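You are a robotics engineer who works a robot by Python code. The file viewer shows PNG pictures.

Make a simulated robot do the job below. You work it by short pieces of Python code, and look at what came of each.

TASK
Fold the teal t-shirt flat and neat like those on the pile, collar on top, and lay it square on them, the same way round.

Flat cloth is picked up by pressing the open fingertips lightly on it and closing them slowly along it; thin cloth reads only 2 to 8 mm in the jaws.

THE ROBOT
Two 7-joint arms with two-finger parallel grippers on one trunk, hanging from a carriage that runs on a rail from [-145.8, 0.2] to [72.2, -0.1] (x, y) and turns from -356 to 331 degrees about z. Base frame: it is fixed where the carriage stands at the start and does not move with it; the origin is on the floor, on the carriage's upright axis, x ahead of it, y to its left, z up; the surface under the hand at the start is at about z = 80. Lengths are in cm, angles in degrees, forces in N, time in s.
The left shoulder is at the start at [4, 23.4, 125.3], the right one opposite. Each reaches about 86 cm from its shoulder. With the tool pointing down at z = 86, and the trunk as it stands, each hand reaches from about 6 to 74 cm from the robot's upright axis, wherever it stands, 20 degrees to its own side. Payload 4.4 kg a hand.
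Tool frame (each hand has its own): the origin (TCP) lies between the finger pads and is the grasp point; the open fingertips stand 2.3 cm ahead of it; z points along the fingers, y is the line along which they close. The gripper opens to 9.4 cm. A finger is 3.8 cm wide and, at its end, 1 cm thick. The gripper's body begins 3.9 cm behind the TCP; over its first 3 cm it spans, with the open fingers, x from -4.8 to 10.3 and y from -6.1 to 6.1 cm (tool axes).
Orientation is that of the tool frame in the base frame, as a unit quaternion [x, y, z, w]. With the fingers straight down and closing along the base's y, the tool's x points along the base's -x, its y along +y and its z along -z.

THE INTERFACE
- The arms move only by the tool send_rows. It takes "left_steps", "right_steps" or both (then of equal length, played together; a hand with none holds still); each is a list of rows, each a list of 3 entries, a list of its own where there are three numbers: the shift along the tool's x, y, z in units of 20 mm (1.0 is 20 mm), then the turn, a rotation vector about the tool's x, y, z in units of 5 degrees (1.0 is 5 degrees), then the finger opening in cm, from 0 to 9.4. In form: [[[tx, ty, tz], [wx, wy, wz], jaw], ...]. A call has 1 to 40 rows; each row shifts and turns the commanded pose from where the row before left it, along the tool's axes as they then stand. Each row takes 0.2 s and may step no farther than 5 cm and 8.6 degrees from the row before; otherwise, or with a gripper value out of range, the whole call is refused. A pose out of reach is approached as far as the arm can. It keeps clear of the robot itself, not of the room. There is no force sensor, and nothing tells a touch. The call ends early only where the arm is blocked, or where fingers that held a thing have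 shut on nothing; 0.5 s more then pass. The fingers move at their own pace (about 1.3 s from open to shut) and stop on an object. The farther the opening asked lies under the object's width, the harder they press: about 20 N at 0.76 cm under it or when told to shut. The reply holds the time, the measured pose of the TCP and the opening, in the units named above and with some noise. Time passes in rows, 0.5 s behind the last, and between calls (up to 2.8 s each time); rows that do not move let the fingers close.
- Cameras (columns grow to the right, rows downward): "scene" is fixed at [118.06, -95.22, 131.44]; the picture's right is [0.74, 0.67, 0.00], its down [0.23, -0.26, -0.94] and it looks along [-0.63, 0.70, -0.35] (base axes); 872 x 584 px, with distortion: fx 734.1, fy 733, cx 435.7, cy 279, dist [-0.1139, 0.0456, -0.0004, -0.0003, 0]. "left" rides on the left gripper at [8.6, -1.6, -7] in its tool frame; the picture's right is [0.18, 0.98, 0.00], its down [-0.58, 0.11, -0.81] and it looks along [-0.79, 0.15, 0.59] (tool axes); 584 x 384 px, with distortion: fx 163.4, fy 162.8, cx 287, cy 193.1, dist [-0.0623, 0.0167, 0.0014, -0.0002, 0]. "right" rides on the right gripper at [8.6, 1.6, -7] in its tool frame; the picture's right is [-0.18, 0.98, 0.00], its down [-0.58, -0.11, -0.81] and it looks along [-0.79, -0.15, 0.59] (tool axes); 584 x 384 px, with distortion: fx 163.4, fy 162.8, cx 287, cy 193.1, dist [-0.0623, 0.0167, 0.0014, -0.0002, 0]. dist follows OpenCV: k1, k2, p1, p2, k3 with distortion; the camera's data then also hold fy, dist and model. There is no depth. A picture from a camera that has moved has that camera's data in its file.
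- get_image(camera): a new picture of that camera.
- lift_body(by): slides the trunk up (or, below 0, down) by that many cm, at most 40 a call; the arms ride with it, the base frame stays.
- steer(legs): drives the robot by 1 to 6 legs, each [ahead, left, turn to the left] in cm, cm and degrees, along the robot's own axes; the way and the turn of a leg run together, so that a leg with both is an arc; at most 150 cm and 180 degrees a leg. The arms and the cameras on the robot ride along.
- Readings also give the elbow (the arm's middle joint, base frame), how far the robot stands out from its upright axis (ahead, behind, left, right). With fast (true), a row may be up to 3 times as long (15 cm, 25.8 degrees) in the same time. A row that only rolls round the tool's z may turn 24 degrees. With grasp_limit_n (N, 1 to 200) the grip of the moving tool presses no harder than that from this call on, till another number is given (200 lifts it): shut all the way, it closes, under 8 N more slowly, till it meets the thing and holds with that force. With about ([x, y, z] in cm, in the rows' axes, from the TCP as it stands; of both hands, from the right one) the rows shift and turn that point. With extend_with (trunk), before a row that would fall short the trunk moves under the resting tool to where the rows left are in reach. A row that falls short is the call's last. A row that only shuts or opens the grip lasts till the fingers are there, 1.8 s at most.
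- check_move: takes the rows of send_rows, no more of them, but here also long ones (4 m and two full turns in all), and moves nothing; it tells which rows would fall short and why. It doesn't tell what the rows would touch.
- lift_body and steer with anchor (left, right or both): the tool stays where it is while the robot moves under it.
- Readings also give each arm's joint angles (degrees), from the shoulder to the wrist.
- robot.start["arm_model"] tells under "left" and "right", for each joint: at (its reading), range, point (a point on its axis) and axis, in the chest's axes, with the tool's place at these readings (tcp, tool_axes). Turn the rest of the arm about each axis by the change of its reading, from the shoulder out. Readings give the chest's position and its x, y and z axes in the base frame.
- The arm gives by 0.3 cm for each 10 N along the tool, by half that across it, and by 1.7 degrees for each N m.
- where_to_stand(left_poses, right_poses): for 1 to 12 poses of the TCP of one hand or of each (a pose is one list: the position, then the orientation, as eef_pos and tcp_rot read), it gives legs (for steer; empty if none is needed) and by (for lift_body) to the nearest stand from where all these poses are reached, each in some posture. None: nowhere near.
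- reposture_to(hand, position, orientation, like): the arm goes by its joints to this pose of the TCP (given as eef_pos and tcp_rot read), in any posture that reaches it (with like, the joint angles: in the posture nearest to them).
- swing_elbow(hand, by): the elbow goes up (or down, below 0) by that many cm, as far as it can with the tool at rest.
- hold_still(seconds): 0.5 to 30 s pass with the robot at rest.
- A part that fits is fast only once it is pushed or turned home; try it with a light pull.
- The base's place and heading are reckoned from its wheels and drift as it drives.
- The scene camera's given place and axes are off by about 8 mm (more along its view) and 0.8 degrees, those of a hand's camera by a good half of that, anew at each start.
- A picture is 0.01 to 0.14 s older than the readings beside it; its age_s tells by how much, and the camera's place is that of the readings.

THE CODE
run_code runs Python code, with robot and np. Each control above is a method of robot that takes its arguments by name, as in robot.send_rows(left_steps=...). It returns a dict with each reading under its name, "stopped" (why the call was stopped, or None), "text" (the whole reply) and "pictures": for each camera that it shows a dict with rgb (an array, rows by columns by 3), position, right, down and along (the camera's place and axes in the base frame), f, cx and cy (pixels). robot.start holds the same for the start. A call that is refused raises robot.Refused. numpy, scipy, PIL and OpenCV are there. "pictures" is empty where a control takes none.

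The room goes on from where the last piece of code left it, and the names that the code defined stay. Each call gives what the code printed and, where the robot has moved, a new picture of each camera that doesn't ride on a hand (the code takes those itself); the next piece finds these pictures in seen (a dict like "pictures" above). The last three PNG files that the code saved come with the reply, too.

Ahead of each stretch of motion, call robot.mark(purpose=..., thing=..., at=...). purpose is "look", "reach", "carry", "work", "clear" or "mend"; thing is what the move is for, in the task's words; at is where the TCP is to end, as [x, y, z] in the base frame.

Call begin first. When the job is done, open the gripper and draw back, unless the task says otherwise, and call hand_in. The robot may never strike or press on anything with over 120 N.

Request:
begin()

```text
The code runs in /workdir/runs/start0.
t: 0.0
left_eef_pos: [47.56, 3.19, 110.45]
left_tcp_rot: [0.001, 1.0, 0.0, 0.001]
left_finger_gap: 9.39
left_joint angles: [69.1, 17.2, -61.7, 104.4, 74.3, -115.0, 78.5]
left_elbow: [38.7, 31.9, 113.6]
right_eef_pos: [48.11, -36.94, 110.62]
right_tcp_rot: [-0.001, 1.0, -0.003, 0.0]
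right_finger_gap: 9.39
right_joint angles: [79.2, 65.5, -73.7, 108.5, 87.6, -97.7, 42.2]
right_elbow: [22.1, -56.3, 122.7]
trunk travel left (down, up): [-39.0, 38.0]
robot x, y, heading: [-0.05, 0.01, 0.3]
stands out: [54.0, 9.0, 39.0, 64.0]
chest position: [0.0, -0.0, 125.28]
chest axes: [[1.0, 0.0, 0.0], [0.0, 1.0, 0.0], [0.0, 0.0, 1.0]]
at 0 s; pictures: scene
```

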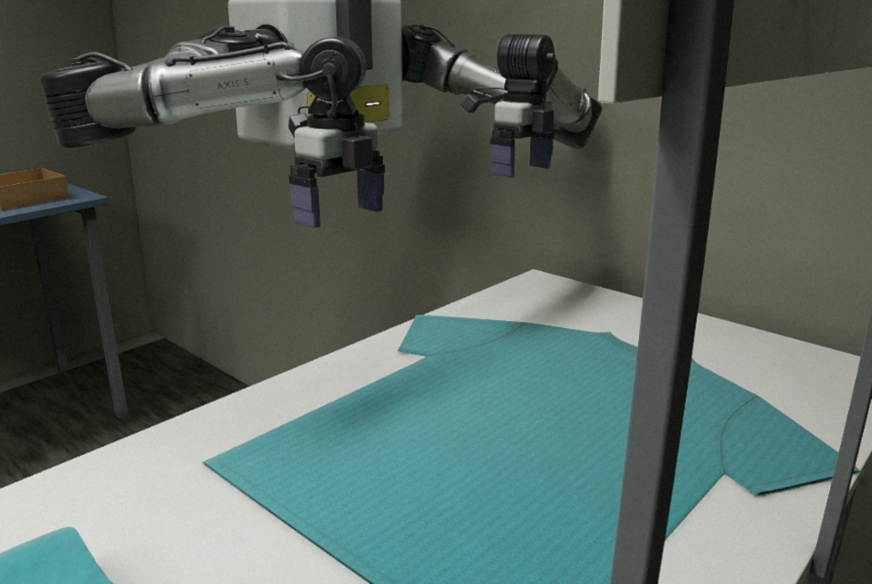

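```python
from PIL import Image
import json
print(robot.start.keys())
print(robot.start['text'])
print(robot.start['arm_model'])
for c in ['left','right','scene']:
    r=robot.get_image(camera=c)
    p=r['pictures'][c]
    print(c,{k:v for k,v in p.items() if k!='rgb'})
    im=Image.fromarray(p['rgb']); im=im.resize((im.width*2,im.height*2),Image.LANCZOS); im.save(f'{c}0.png')
```

```text
dict_keys(['stopped', 'text', 't', 'left_eef_pos', 'left_tcp_rot', 'left_finger_gap', 'left_joint angles', 'left_elbow', 'right_eef_pos', 'right_tcp_rot', 'right_finger_gap', 'right_joint angles', 'right_elbow', 'trunk travel left (down, up)', 'robot x, y, heading', 'stands out', 'chest position', 'chest axes', 'pictures', 'arm_model'])
t: 0.0
left_eef_pos: [47.56, 3.19, 110.45]
left_tcp_rot: [0.001, 1.0, 0.0, 0.001]
left_finger_gap: 9.39
left_joint angles: [69.1, 17.2, -61.7, 104.4, 74.3, -115.0, 78.5]
left_elbow: [38.7, 31.9, 113.6]
right_eef_pos: [48.11, -36.94, 110.62]
right_tcp_rot: [-0.001, 1.0, -0.003, 0.0]
right_finger_gap: 9.39
right_joint angles: [79.2, 65.5, -73.7, 108.5, 87.6, -97.7, 42.2]
right_elbow: [22.1, -56.3, 122.7]
trunk travel left (down, up): [-39.0, 38.0]
robot x, y, heading: [-0.05, 0.01, 0.3]
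stands out: [54.0, 9.0, 39.0, 64.0]
chest position: [0.0, -0.0, 125.28]
chest axes: [[1.0, 0.0, 0.0], [0.0, 1.0, 0.0], [0.0, 0.0, 1.0]]
{'left': {'at': [69.14, 17.19, -61.71, 104.35, 74.32, -115.02, 78.52], 'range': [[-66.0, 170.0], [-23.0, 147.0], [-147.0, 147.0], [2.0, 144.0], [-164.0, 164.0], [-115.0, 115.0], [-172.0, 172.0]], 'point': [[4.0, 16.14, 0.0], [4.0, 23.44, 0.0], [14.03, 26.75, -3.82], [38.72, 31.87, -11.65], [43.6, 22.86, -7.99], [47.53, 3.2, 1.38], [47.54, 3.2, -4.12]], 'axis': [[0.0, -1.0, 0.0], [0.3562, 0.0, 0.9344], [-0.8927, -0.2955, 0.3403], [-0.1828, -0.4527, -0.8727], [-0.1778, 0.8883, -0.4235], [-0.9804, -0.1972, -0.002], [-0.0022, 0.0003, 1.0]], 'slides': [False, False, False, False, False, False, False], 'tcp': [47.56, 3.19, -14.82], 'tool_axes': [[-1.0, 0.0019, -0.0022], [0.0019, 1.0, -0.0003], [0.0022, -0.0003, -1.0]]}, 'right': {'at': [79.16, 65.46, -73.72, 108.49, 87.57, -97.7, 42.17], 'range': [[-66.0, 170.0], [-23.0, 147.0], [-147.0, 147.0], [2.0, 144.0], [-164.0, 164.0], [-115.0, 115.0], [-172.0, 172.0]], 'point': [[4.0, -16.14, 0.0], [4.0, -23.43, 0.0], [8.58, -33.66, -0.88], [22.12, -56.26, -2.57], [31.88, -51.62, -1.34], [48.12, -36.86, 1.54], [48.12, -36.89, -3.96]], 'axis': [[0.0, -1.0, 0.0], [-0.188, 0.0, -0.9822], [0.4079, -0.9097, -0.0781], [-0.07, -0.1164, 0.9907], [0.734, 0.6666, 0.1302], [0.672, -0.7405, 0.0032], [-0.0007, -0.005, -1.0]], 'slides': [False, False, False, False, False, False, False], 'tcp': [48.11, -36.94, -14.66], 'tool_axes': [[-1.0, -0.0009, 0.0007], [-0.0009, 1.0, -0.005], [-0.0007, -0.005, -1.0]]}}
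left {'position': array([ 38.97,   1.67, 117.45]), 'right': array([-0.1815,  0.9834, -0.    ]), 'down': array([0.5797, 0.107 , 0.8077]), 'along': array([ 0.7944,  0.1466, -0.5895]), 'f': 163.4, 'cx': 287.0, 'cy': 193.1, 'fy': 162.8, 'dist': array([-0.0623,  0.0167,  0.0014, -0.0002,  0.    ]), 'model': 'radial', 'age_s': 0.044}
right {'position': array([ 39.52, -35.26, 117.65]), 'right': array([ 0.1838,  0.983 , -0.0042]), 'down': array([ 0.5817, -0.1054,  0.8065]), 'along': array([ 0.7923, -0.1506, -0.5911]), 'f': 163.4, 'cx': 287.0, 'cy': 193.1, 'fy': 162.8, 'dist': array([-0.0623,  0.0167,  0.0014, -0.0002,  0.    ]), 'model': 'radial', 'age_s': 0.02}
scene {'position': array([118.06, -95.22, 131.44]), 'right': array([0.7412, 0.6712, 0.    ]), 'down': array([ 0.2328, -0.2571, -0.9379]), 'along': array([-0.6296,  0.6952, -0.3469]), 'f': 734.1, 'cx': 435.7, 'cy': 279.0, 'fy': 733.0, 'dist': array([-0.1139,  0.0456, -0.0004, -0.0003,  0.    ]), 'model': 'radial', 'age_s': 0.056}
at 0 s; pictures: left0.png, right0.png, scene0.png
```

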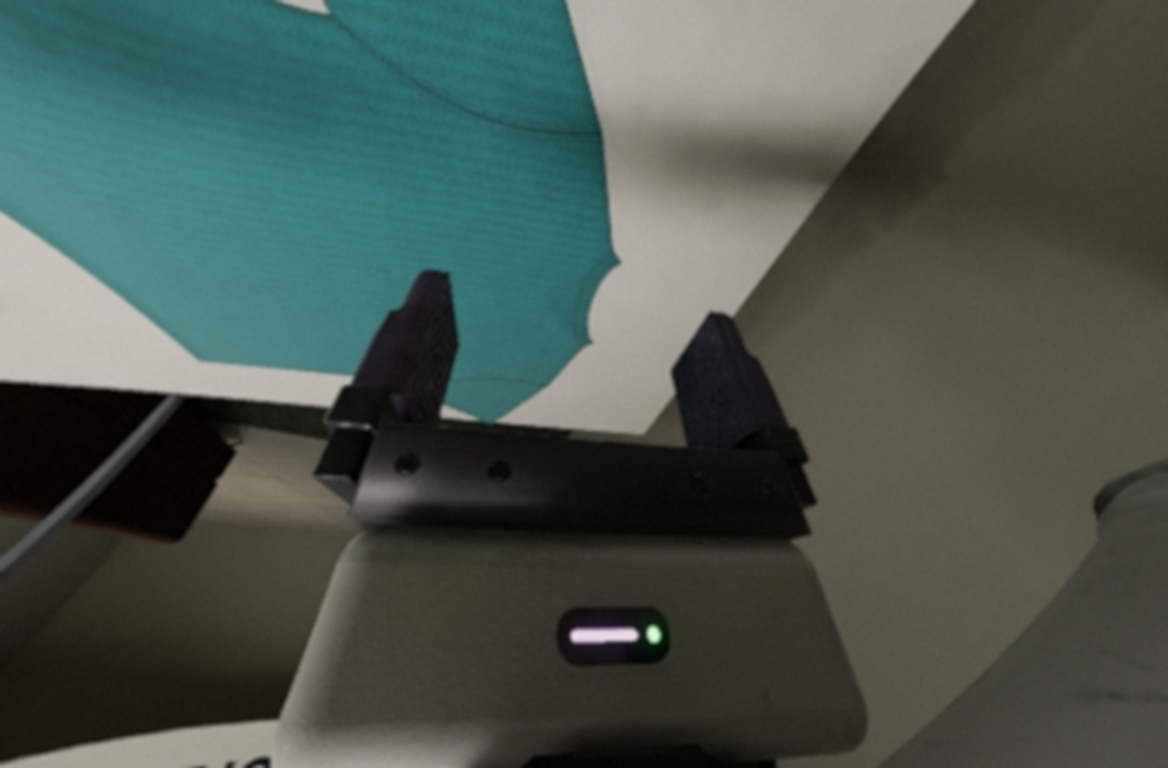

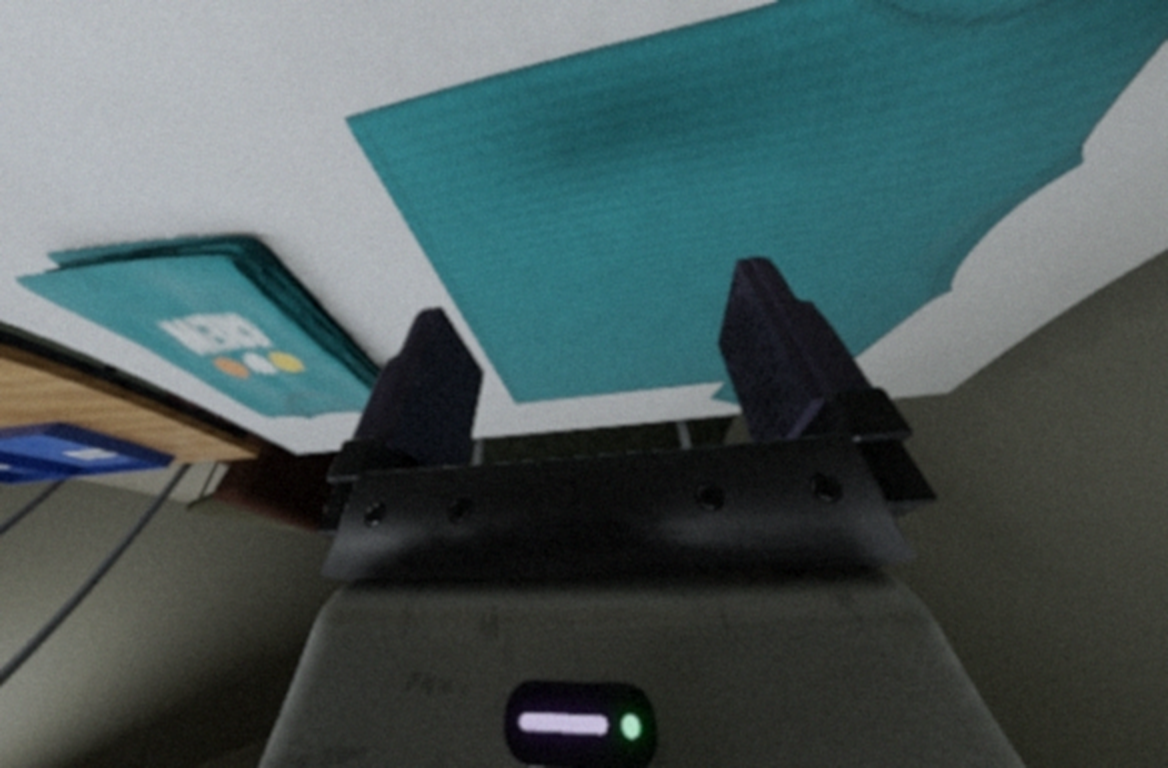

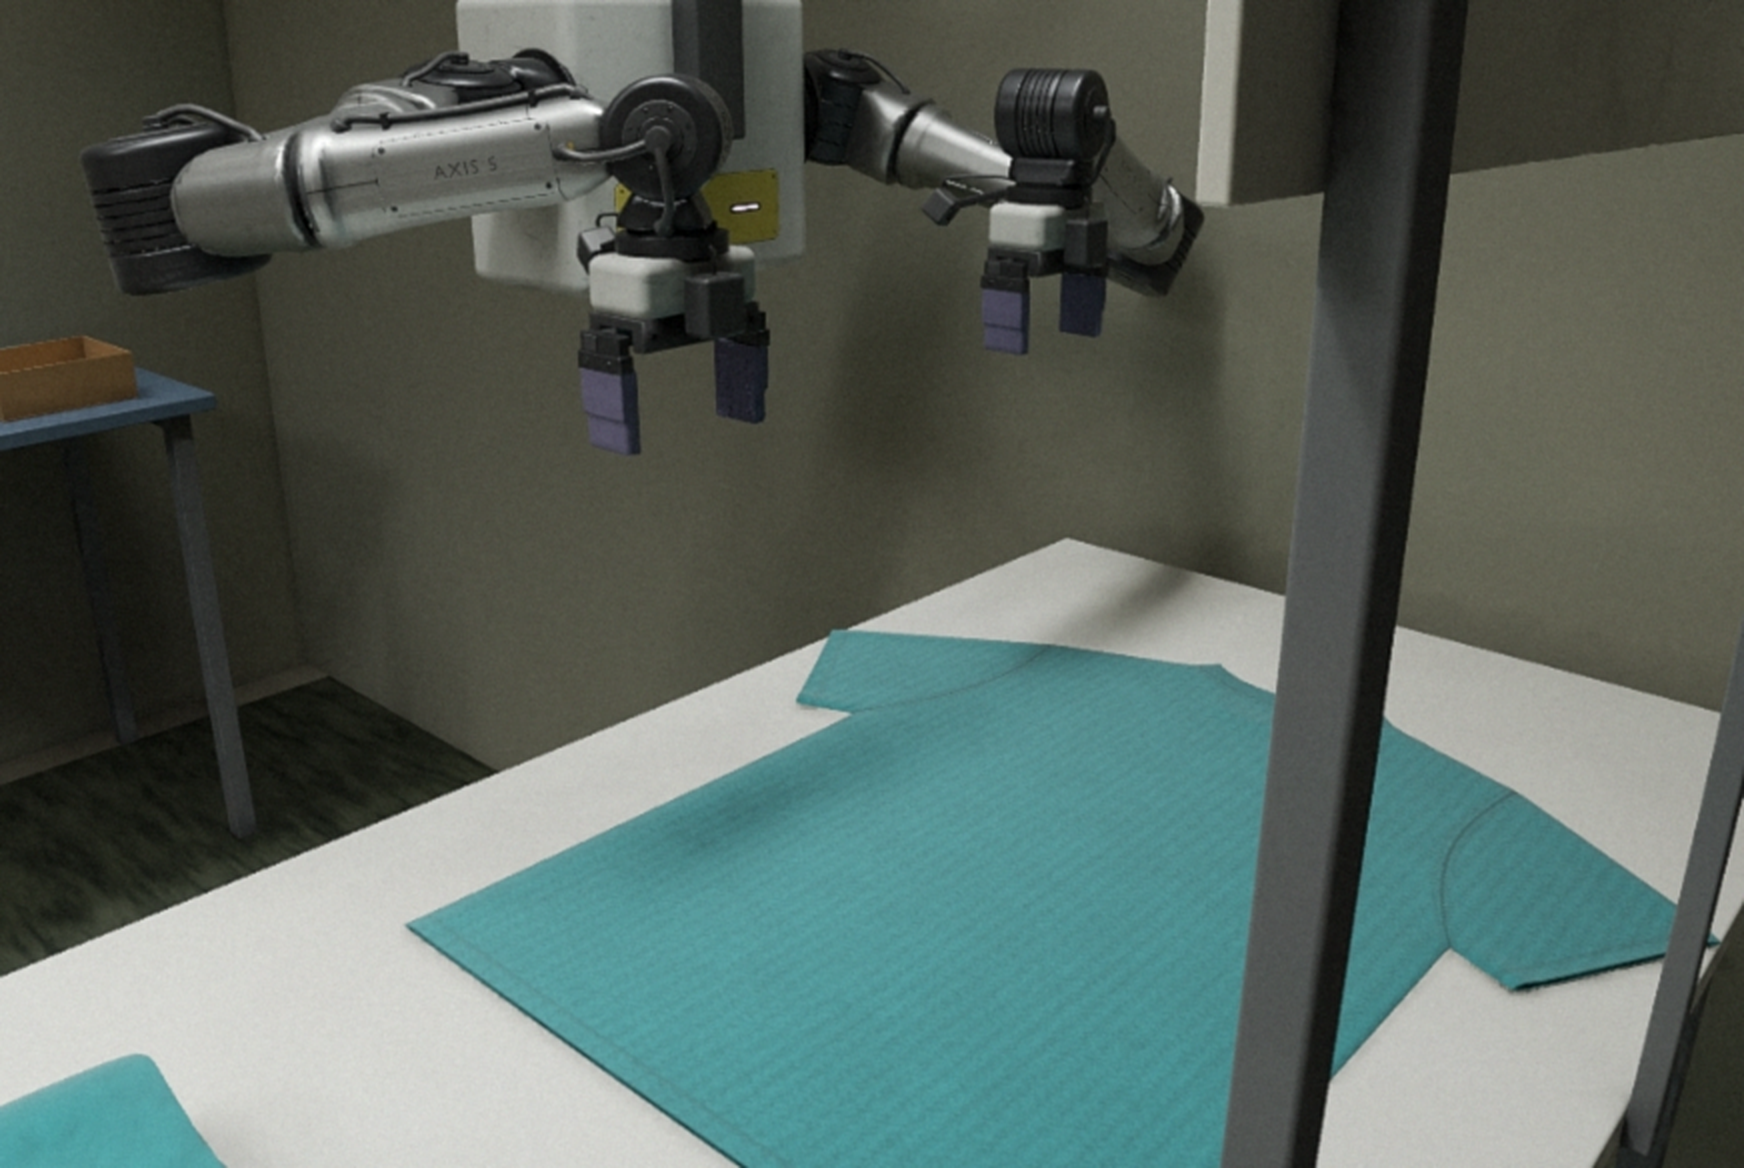

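```python
import cv2
from scipy.spatial.transform import Rotation as Rot
def proj(p,P):
    P=np.asarray(P,float); d=P-p['position']
    z=d@p['along']; x=(d@p['right'])/z; y=(d@p['down'])/z
    k1,k2,p1,p2,k3=p['dist']; r2=x*x+y*y
    f=1+k1*r2+k2*r2*r2+k3*r2**3
    xd=x*f+2*p1*x*y+p2*(r2+2*x*x); yd=y*f+p1*(r2+2*y*y)+2*p2*x*y
    u=p['f']*xd+p['cx']; v=p['fy']*yd+p['cy']
    u=np.where(z>0.1,u,-1e4)
    return np.stack([u,v],-1)
def ray(p,u,v):
    K=np.array([[p['f'],0,p['cx']],[0,p['fy'],p['cy']],[0,0,1]])
    xy=cv2.undistortPointsIter(np.array([[[u,v]]],float),K,np.array(p['dist']),None,None,(cv2.TERM_CRITERIA_COUNT|cv2.TERM_CRITERIA_EPS,100,1e-9))[0,0]
    d=p['right']*xy[0]+p['down']*xy[1]+p['along']
    return d/np.linalg.norm(d)
def hit(p,u,v,z=80):
    d=ray(p,u,v); t=(z-p['position'][2])/d[2]; return p['position']+t*d
def ortho(p,z=80,xr=(10,130),yr=(-110,50),s=7,grid=True):
    # image: up=+x, left=+y
    xs=np.arange(xr[1],xr[0],-1/s); ys=np.arange(yr[1],yr[0],-1/s)
    X,Y=np.meshgrid(xs,ys,indexing='ij')
    uv=proj(p,np.stack([X,Y,np.full_like(X,z)],-1)).astype(np.float32)
    im=cv2.remap(np.ascontiguousarray(p['rgb']),uv[...,0],uv[...,1],cv2.INTER_CUBIC)
    if grid:
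        ov=im.copy()
        for x in range(int(np.ceil(xr[0]/10))*10,xr[1]+1,10):
            r=int(round((xr[1]-x)*s)); cv2.line(ov,(0,r),(im.shape[1],r),(255,255,0),1); cv2.putText(im,str(x),(2,r-2),0,0.45,(255,0,0),1);cv2.putText(ov,str(x),(2,r-2),0,0.45,(255,0,0),1)
        for y in range(int(np.ceil(yr[0]/10))*10,yr[1]+1,10):
            c=int(round((yr[1]-y)*s)); cv2.line(ov,(c,0),(c,im.shape[0]),(255,255,0),1); cv2.putText(im,str(y),(c+2,12),0,0.45,(255,0,0),1);cv2.putText(ov,str(y),(c+2,12),0,0.45,(255,0,0),1)
        im=cv2.addWeighted(im,0.7,ov,0.3,0)
    return im
def pic(c): return robot.get_image(camera=c)['pictures'][c]
def save(a,n,k=1):
    im=Image.fromarray(a)
    if k!=1: im=im.resize((int(im.width*k),int(im.height*k)),Image.LANCZOS)
    im.save(n)
def picavg(c,n=4):
    ps=[pic(c) for _ in range(n)]
    p=dict(ps[-1]); p['rgb']=np.mean([q['rgb'].astype(float) for q in ps],0).round().astype(np.uint8); return p
P0={c:picavg(c) for c in ['left','right','scene']}
for c in P0: save(ortho(P0[c]),f'o_{c}.png')
```

```text
at 0 s; pictures: o_left.png, o_right.png, o_scene.png
```

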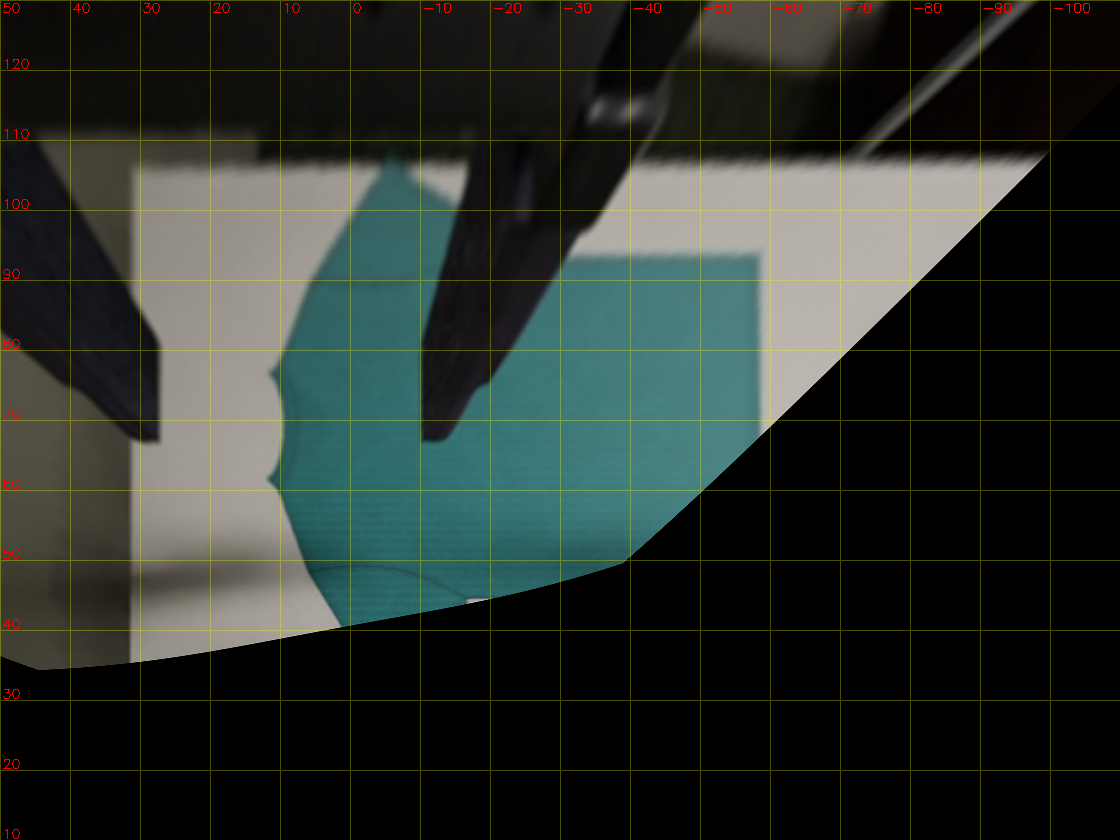

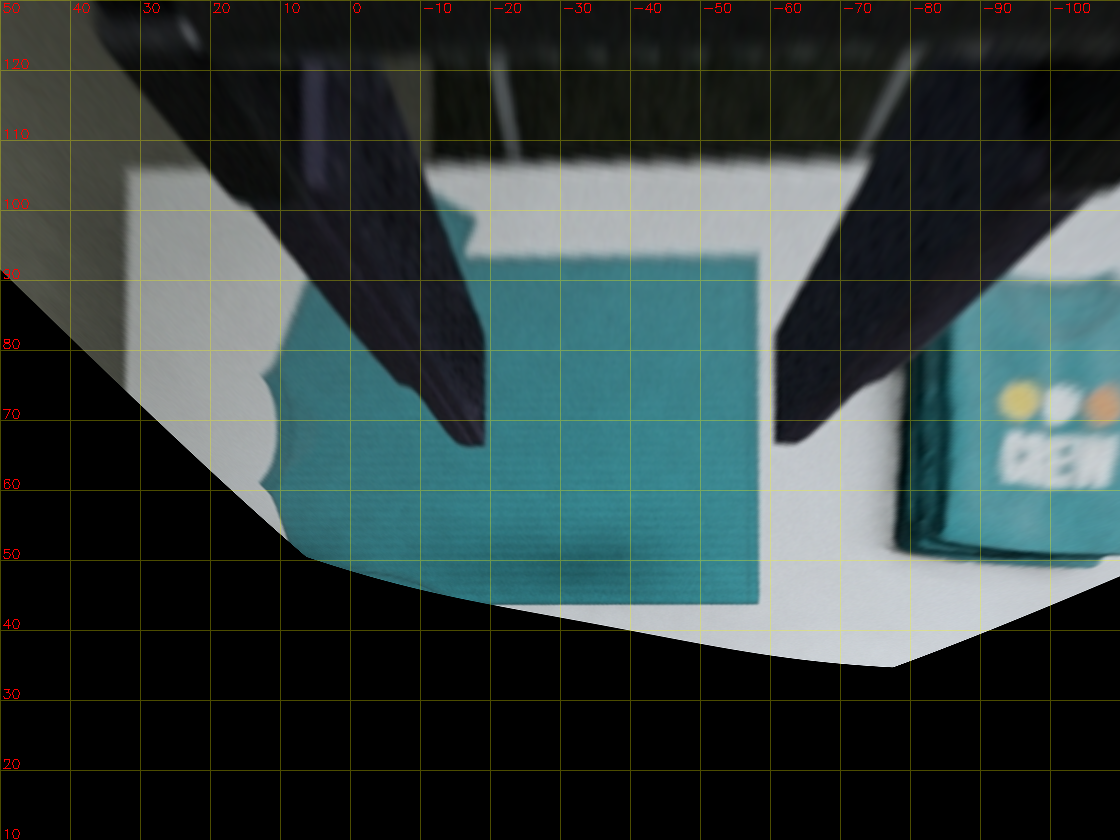

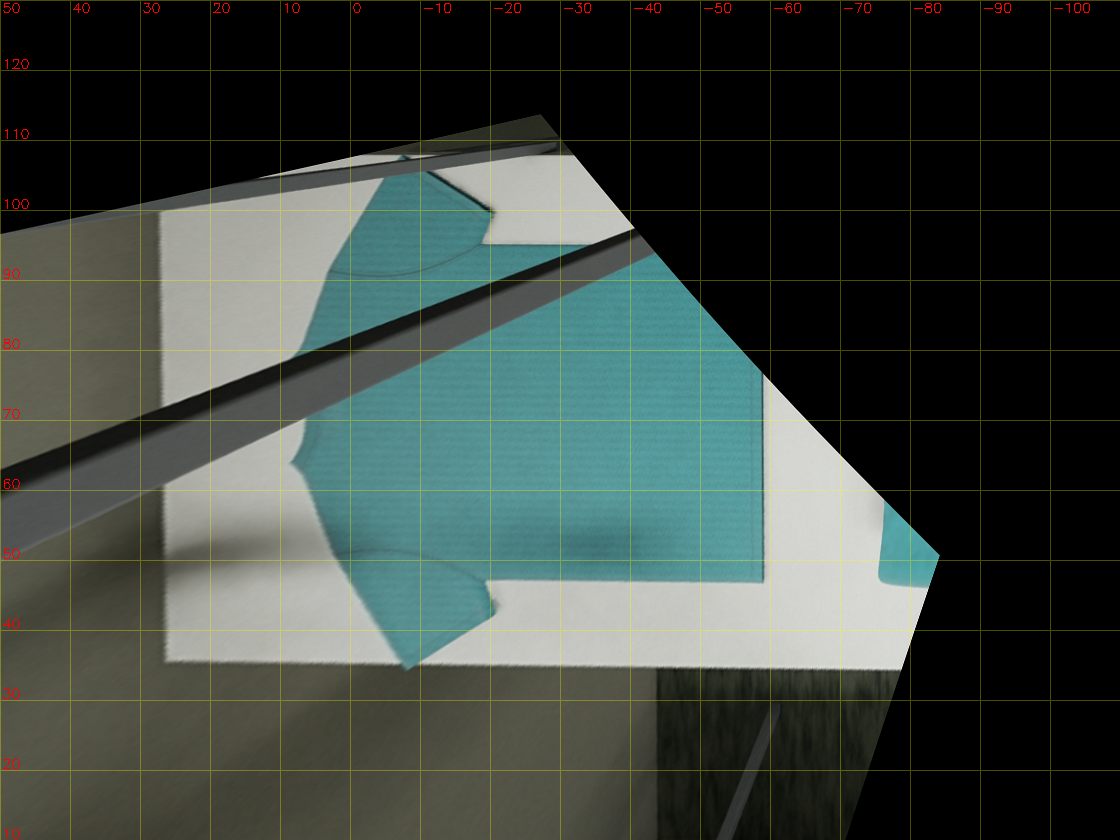

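```python
P0['right']=picavg('right',12)
def crop(p,u0,v0,u1,v1,k,n,gamma=1,step=10):
    a=p['rgb'][v0:v1,u0:u1]
    a=cv2.resize(a,None,fx=k,fy=k,interpolation=cv2.INTER_CUBIC)
    if gamma!=1: a=(255*(a/255.)**gamma).astype(np.uint8)
    a=np.ascontiguousarray(a)
    for u in range((u0//step+1)*step,u1,step):
        c=int((u-u0+0.5)*k); cv2.line(a,(c,0),(c,6),(255,0,0),1); 
        if u%(2*step)==0: cv2.putText(a,str(u),(c-12,18),0,0.4,(255,0,0),1)
    for v in range((v0//step+1)*step,v1,step):
        c=int((v-v0+0.5)*k); cv2.line(a,(0,c),(6,c),(255,0,0),1); 
        if v%(2*step)==0: cv2.putText(a,str(v),(8,c+4),0,0.4,(255,0,0),1)
    save(a,n)
crop(P0['right'],0,100,210,250,7,'a.png',0.7)
save(ortho(P0['right'],z=84,xr=(35,110),yr=(-125,-60),s=12),'b.png')
```

```text
at 0 s; pictures: a.png, b.png
```

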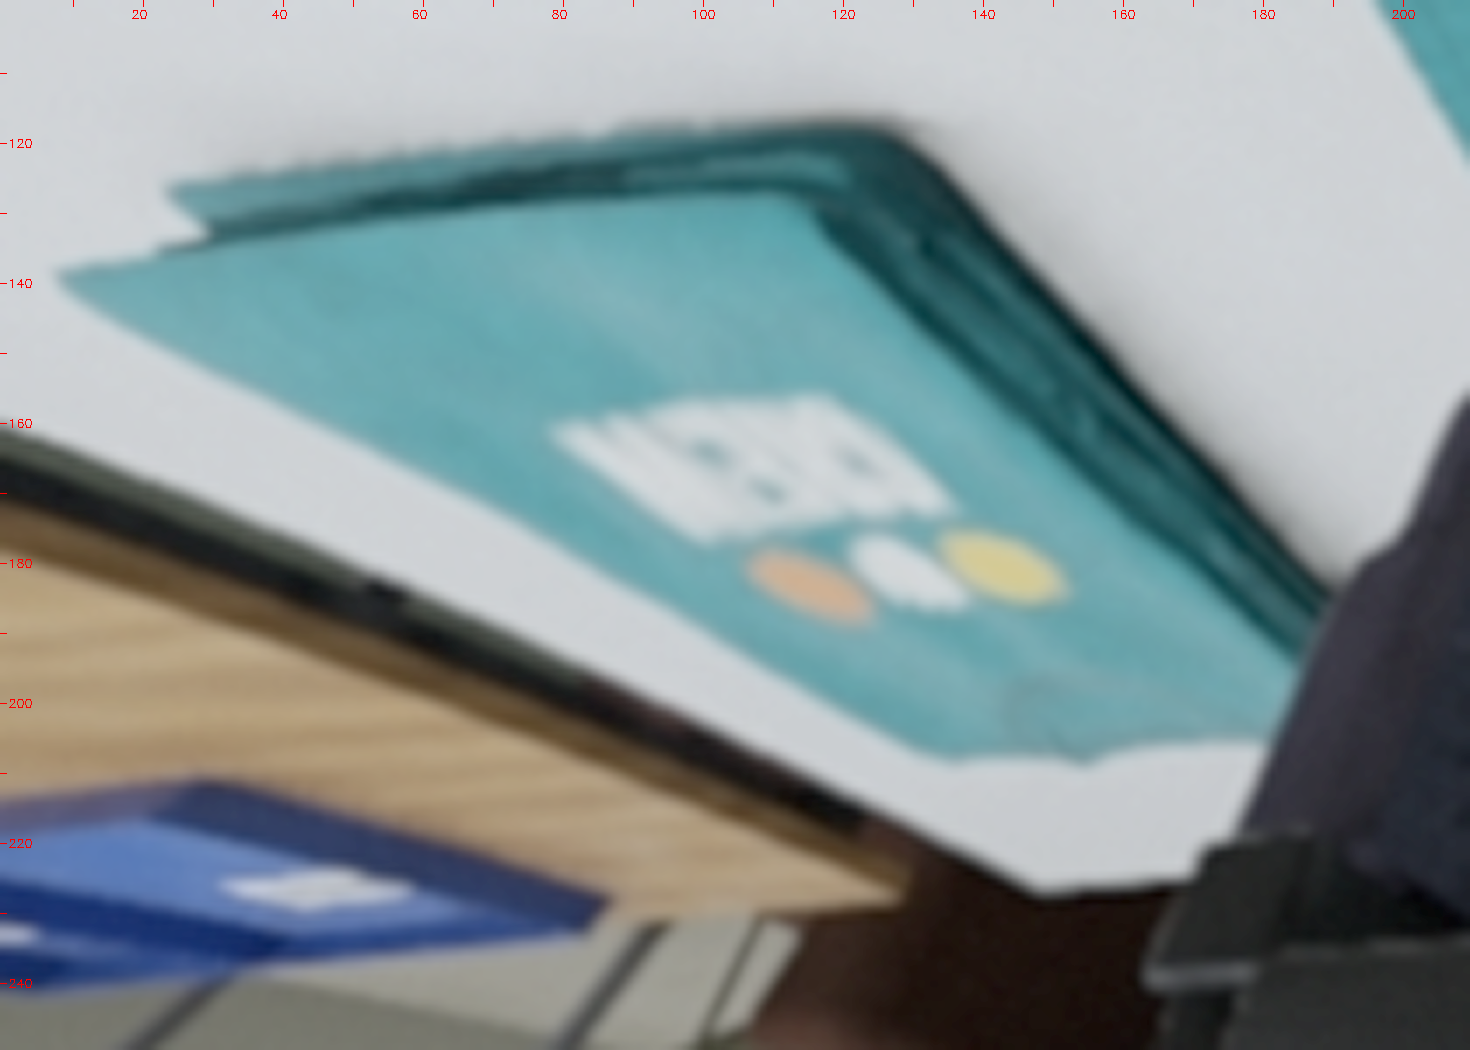

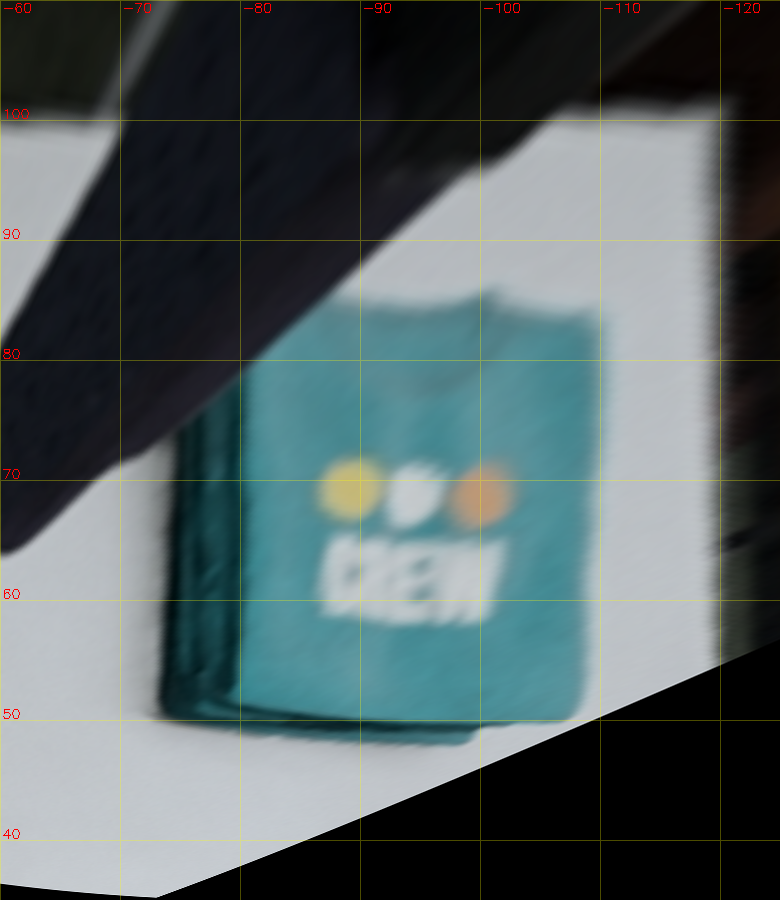

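```python
P0['scene']=picavg('scene',8); P0['left']=picavg('left',8)
crop(P0['scene'],380,250,640,400,6,'a.png',1)
crop(P0['scene'],660,350,872,520,7,'b.png',1)
crop(P0['scene'],220,90,580,240,4,'c.png',0.7)
```

```text
at 0 s; pictures: a.png, b.png, c.png
```

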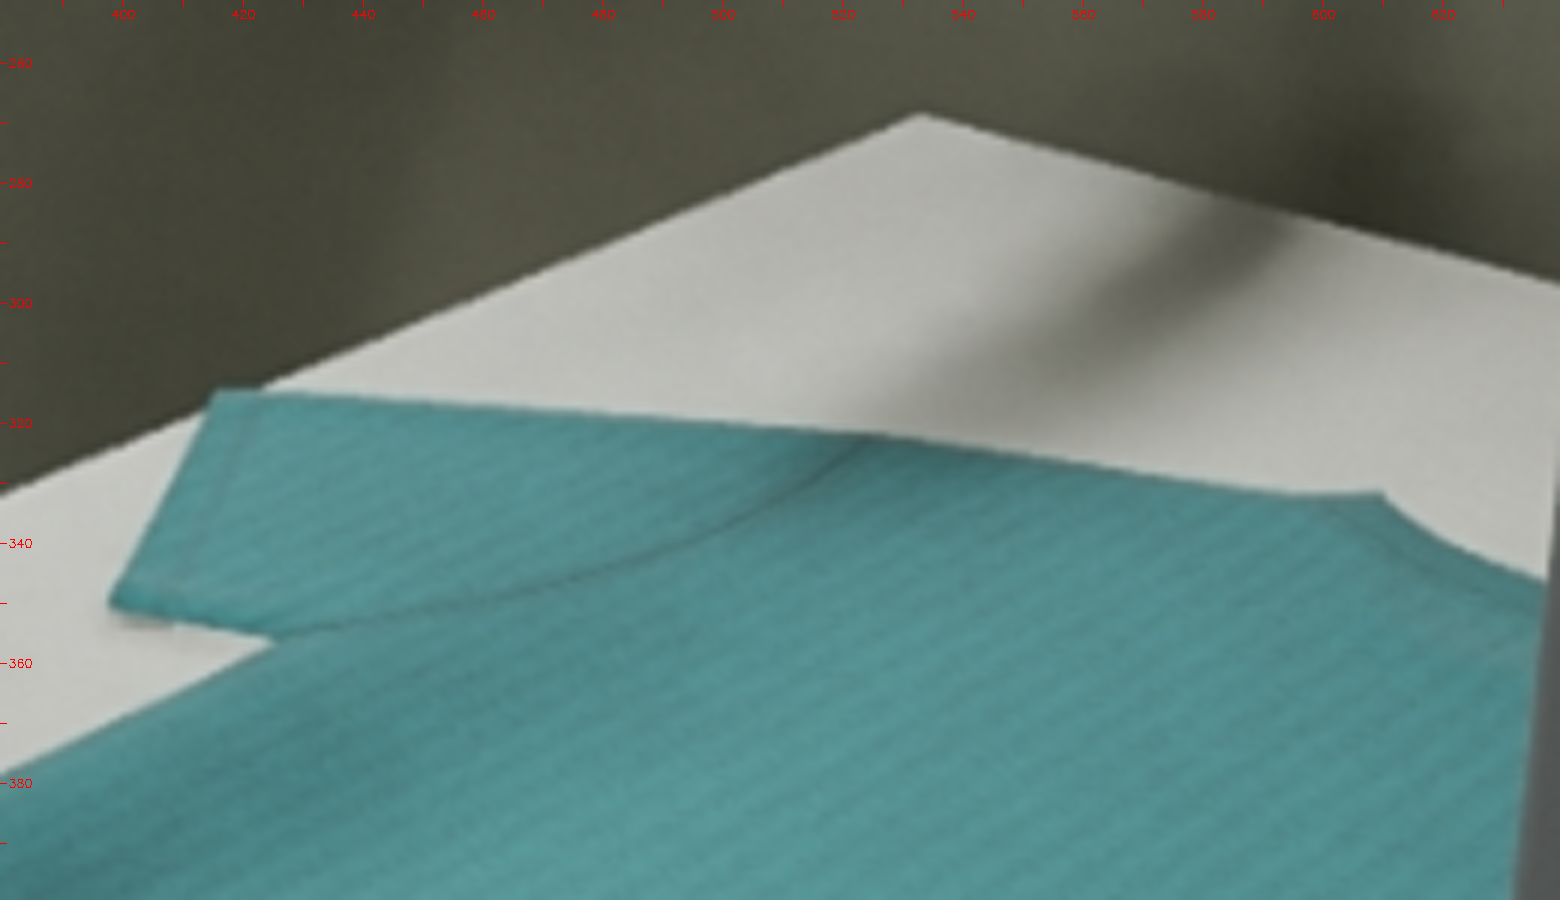

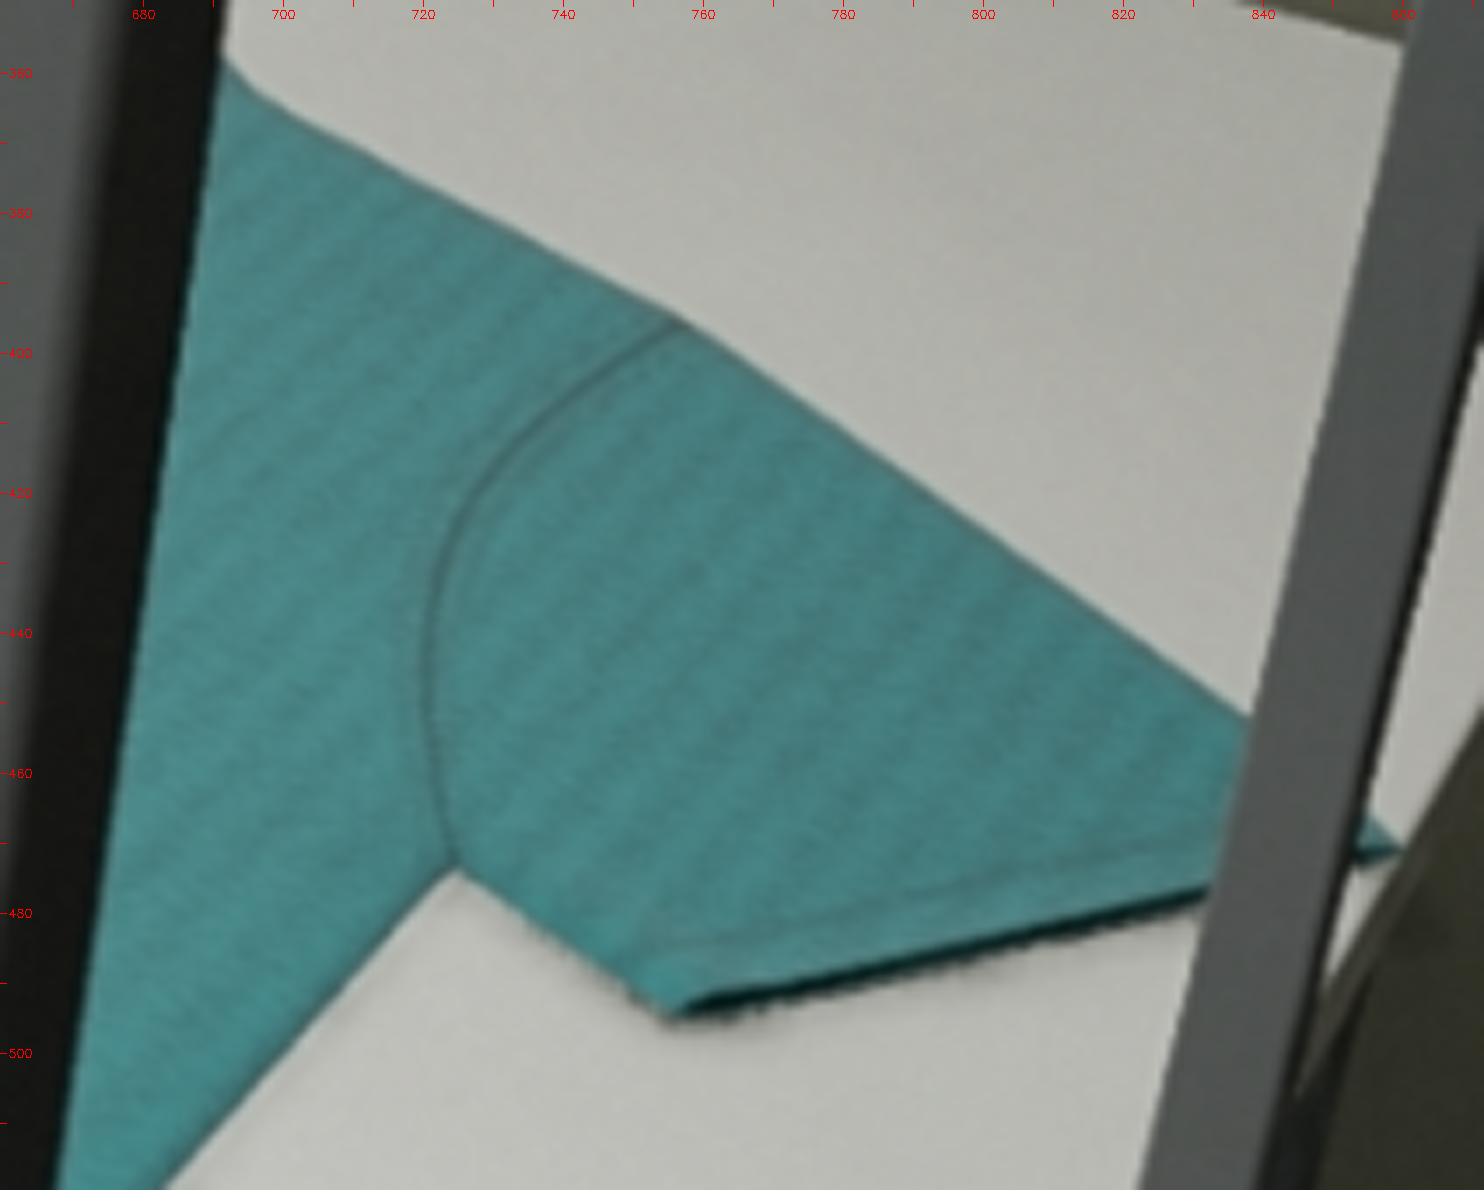

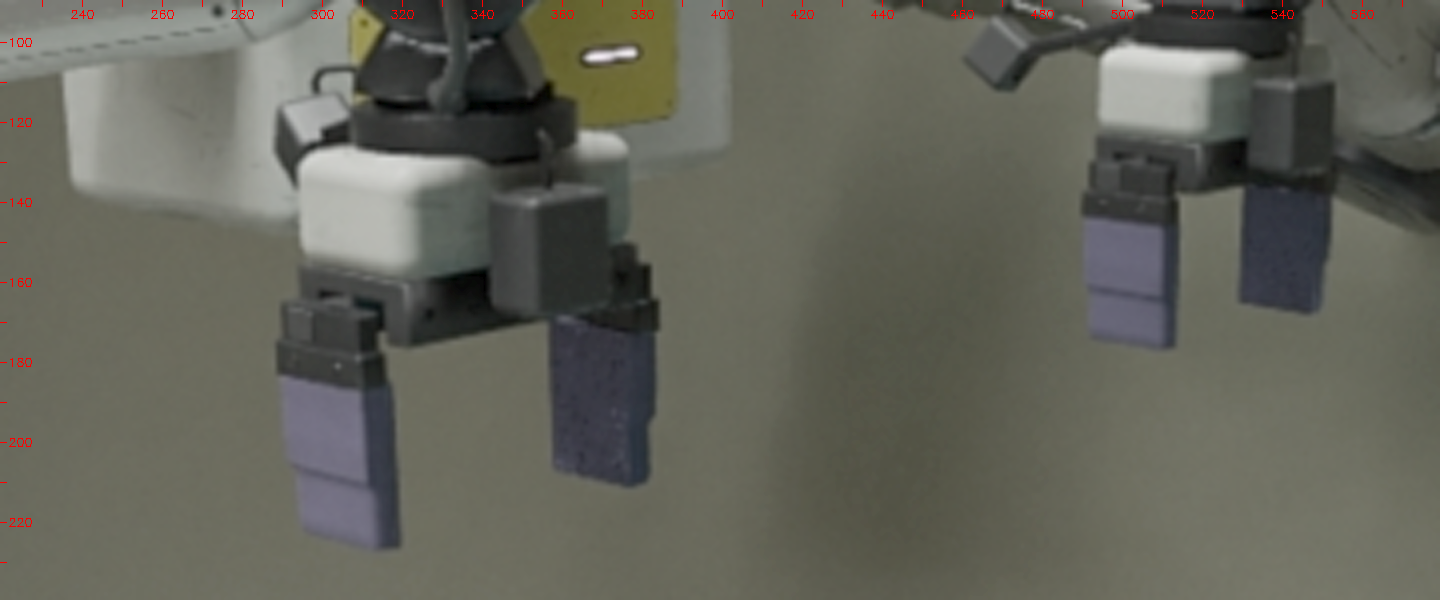

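```python
crop(P0['left'],80,0,340,230,5,'a.png',0.8)
crop(P0['right'],160,40,560,230,4,'b.png',0.8)
crop(P0['scene'],0,420,260,584,5,'c.png',1)
```

```text
at 0 s; pictures: a.png, b.png, c.png
```

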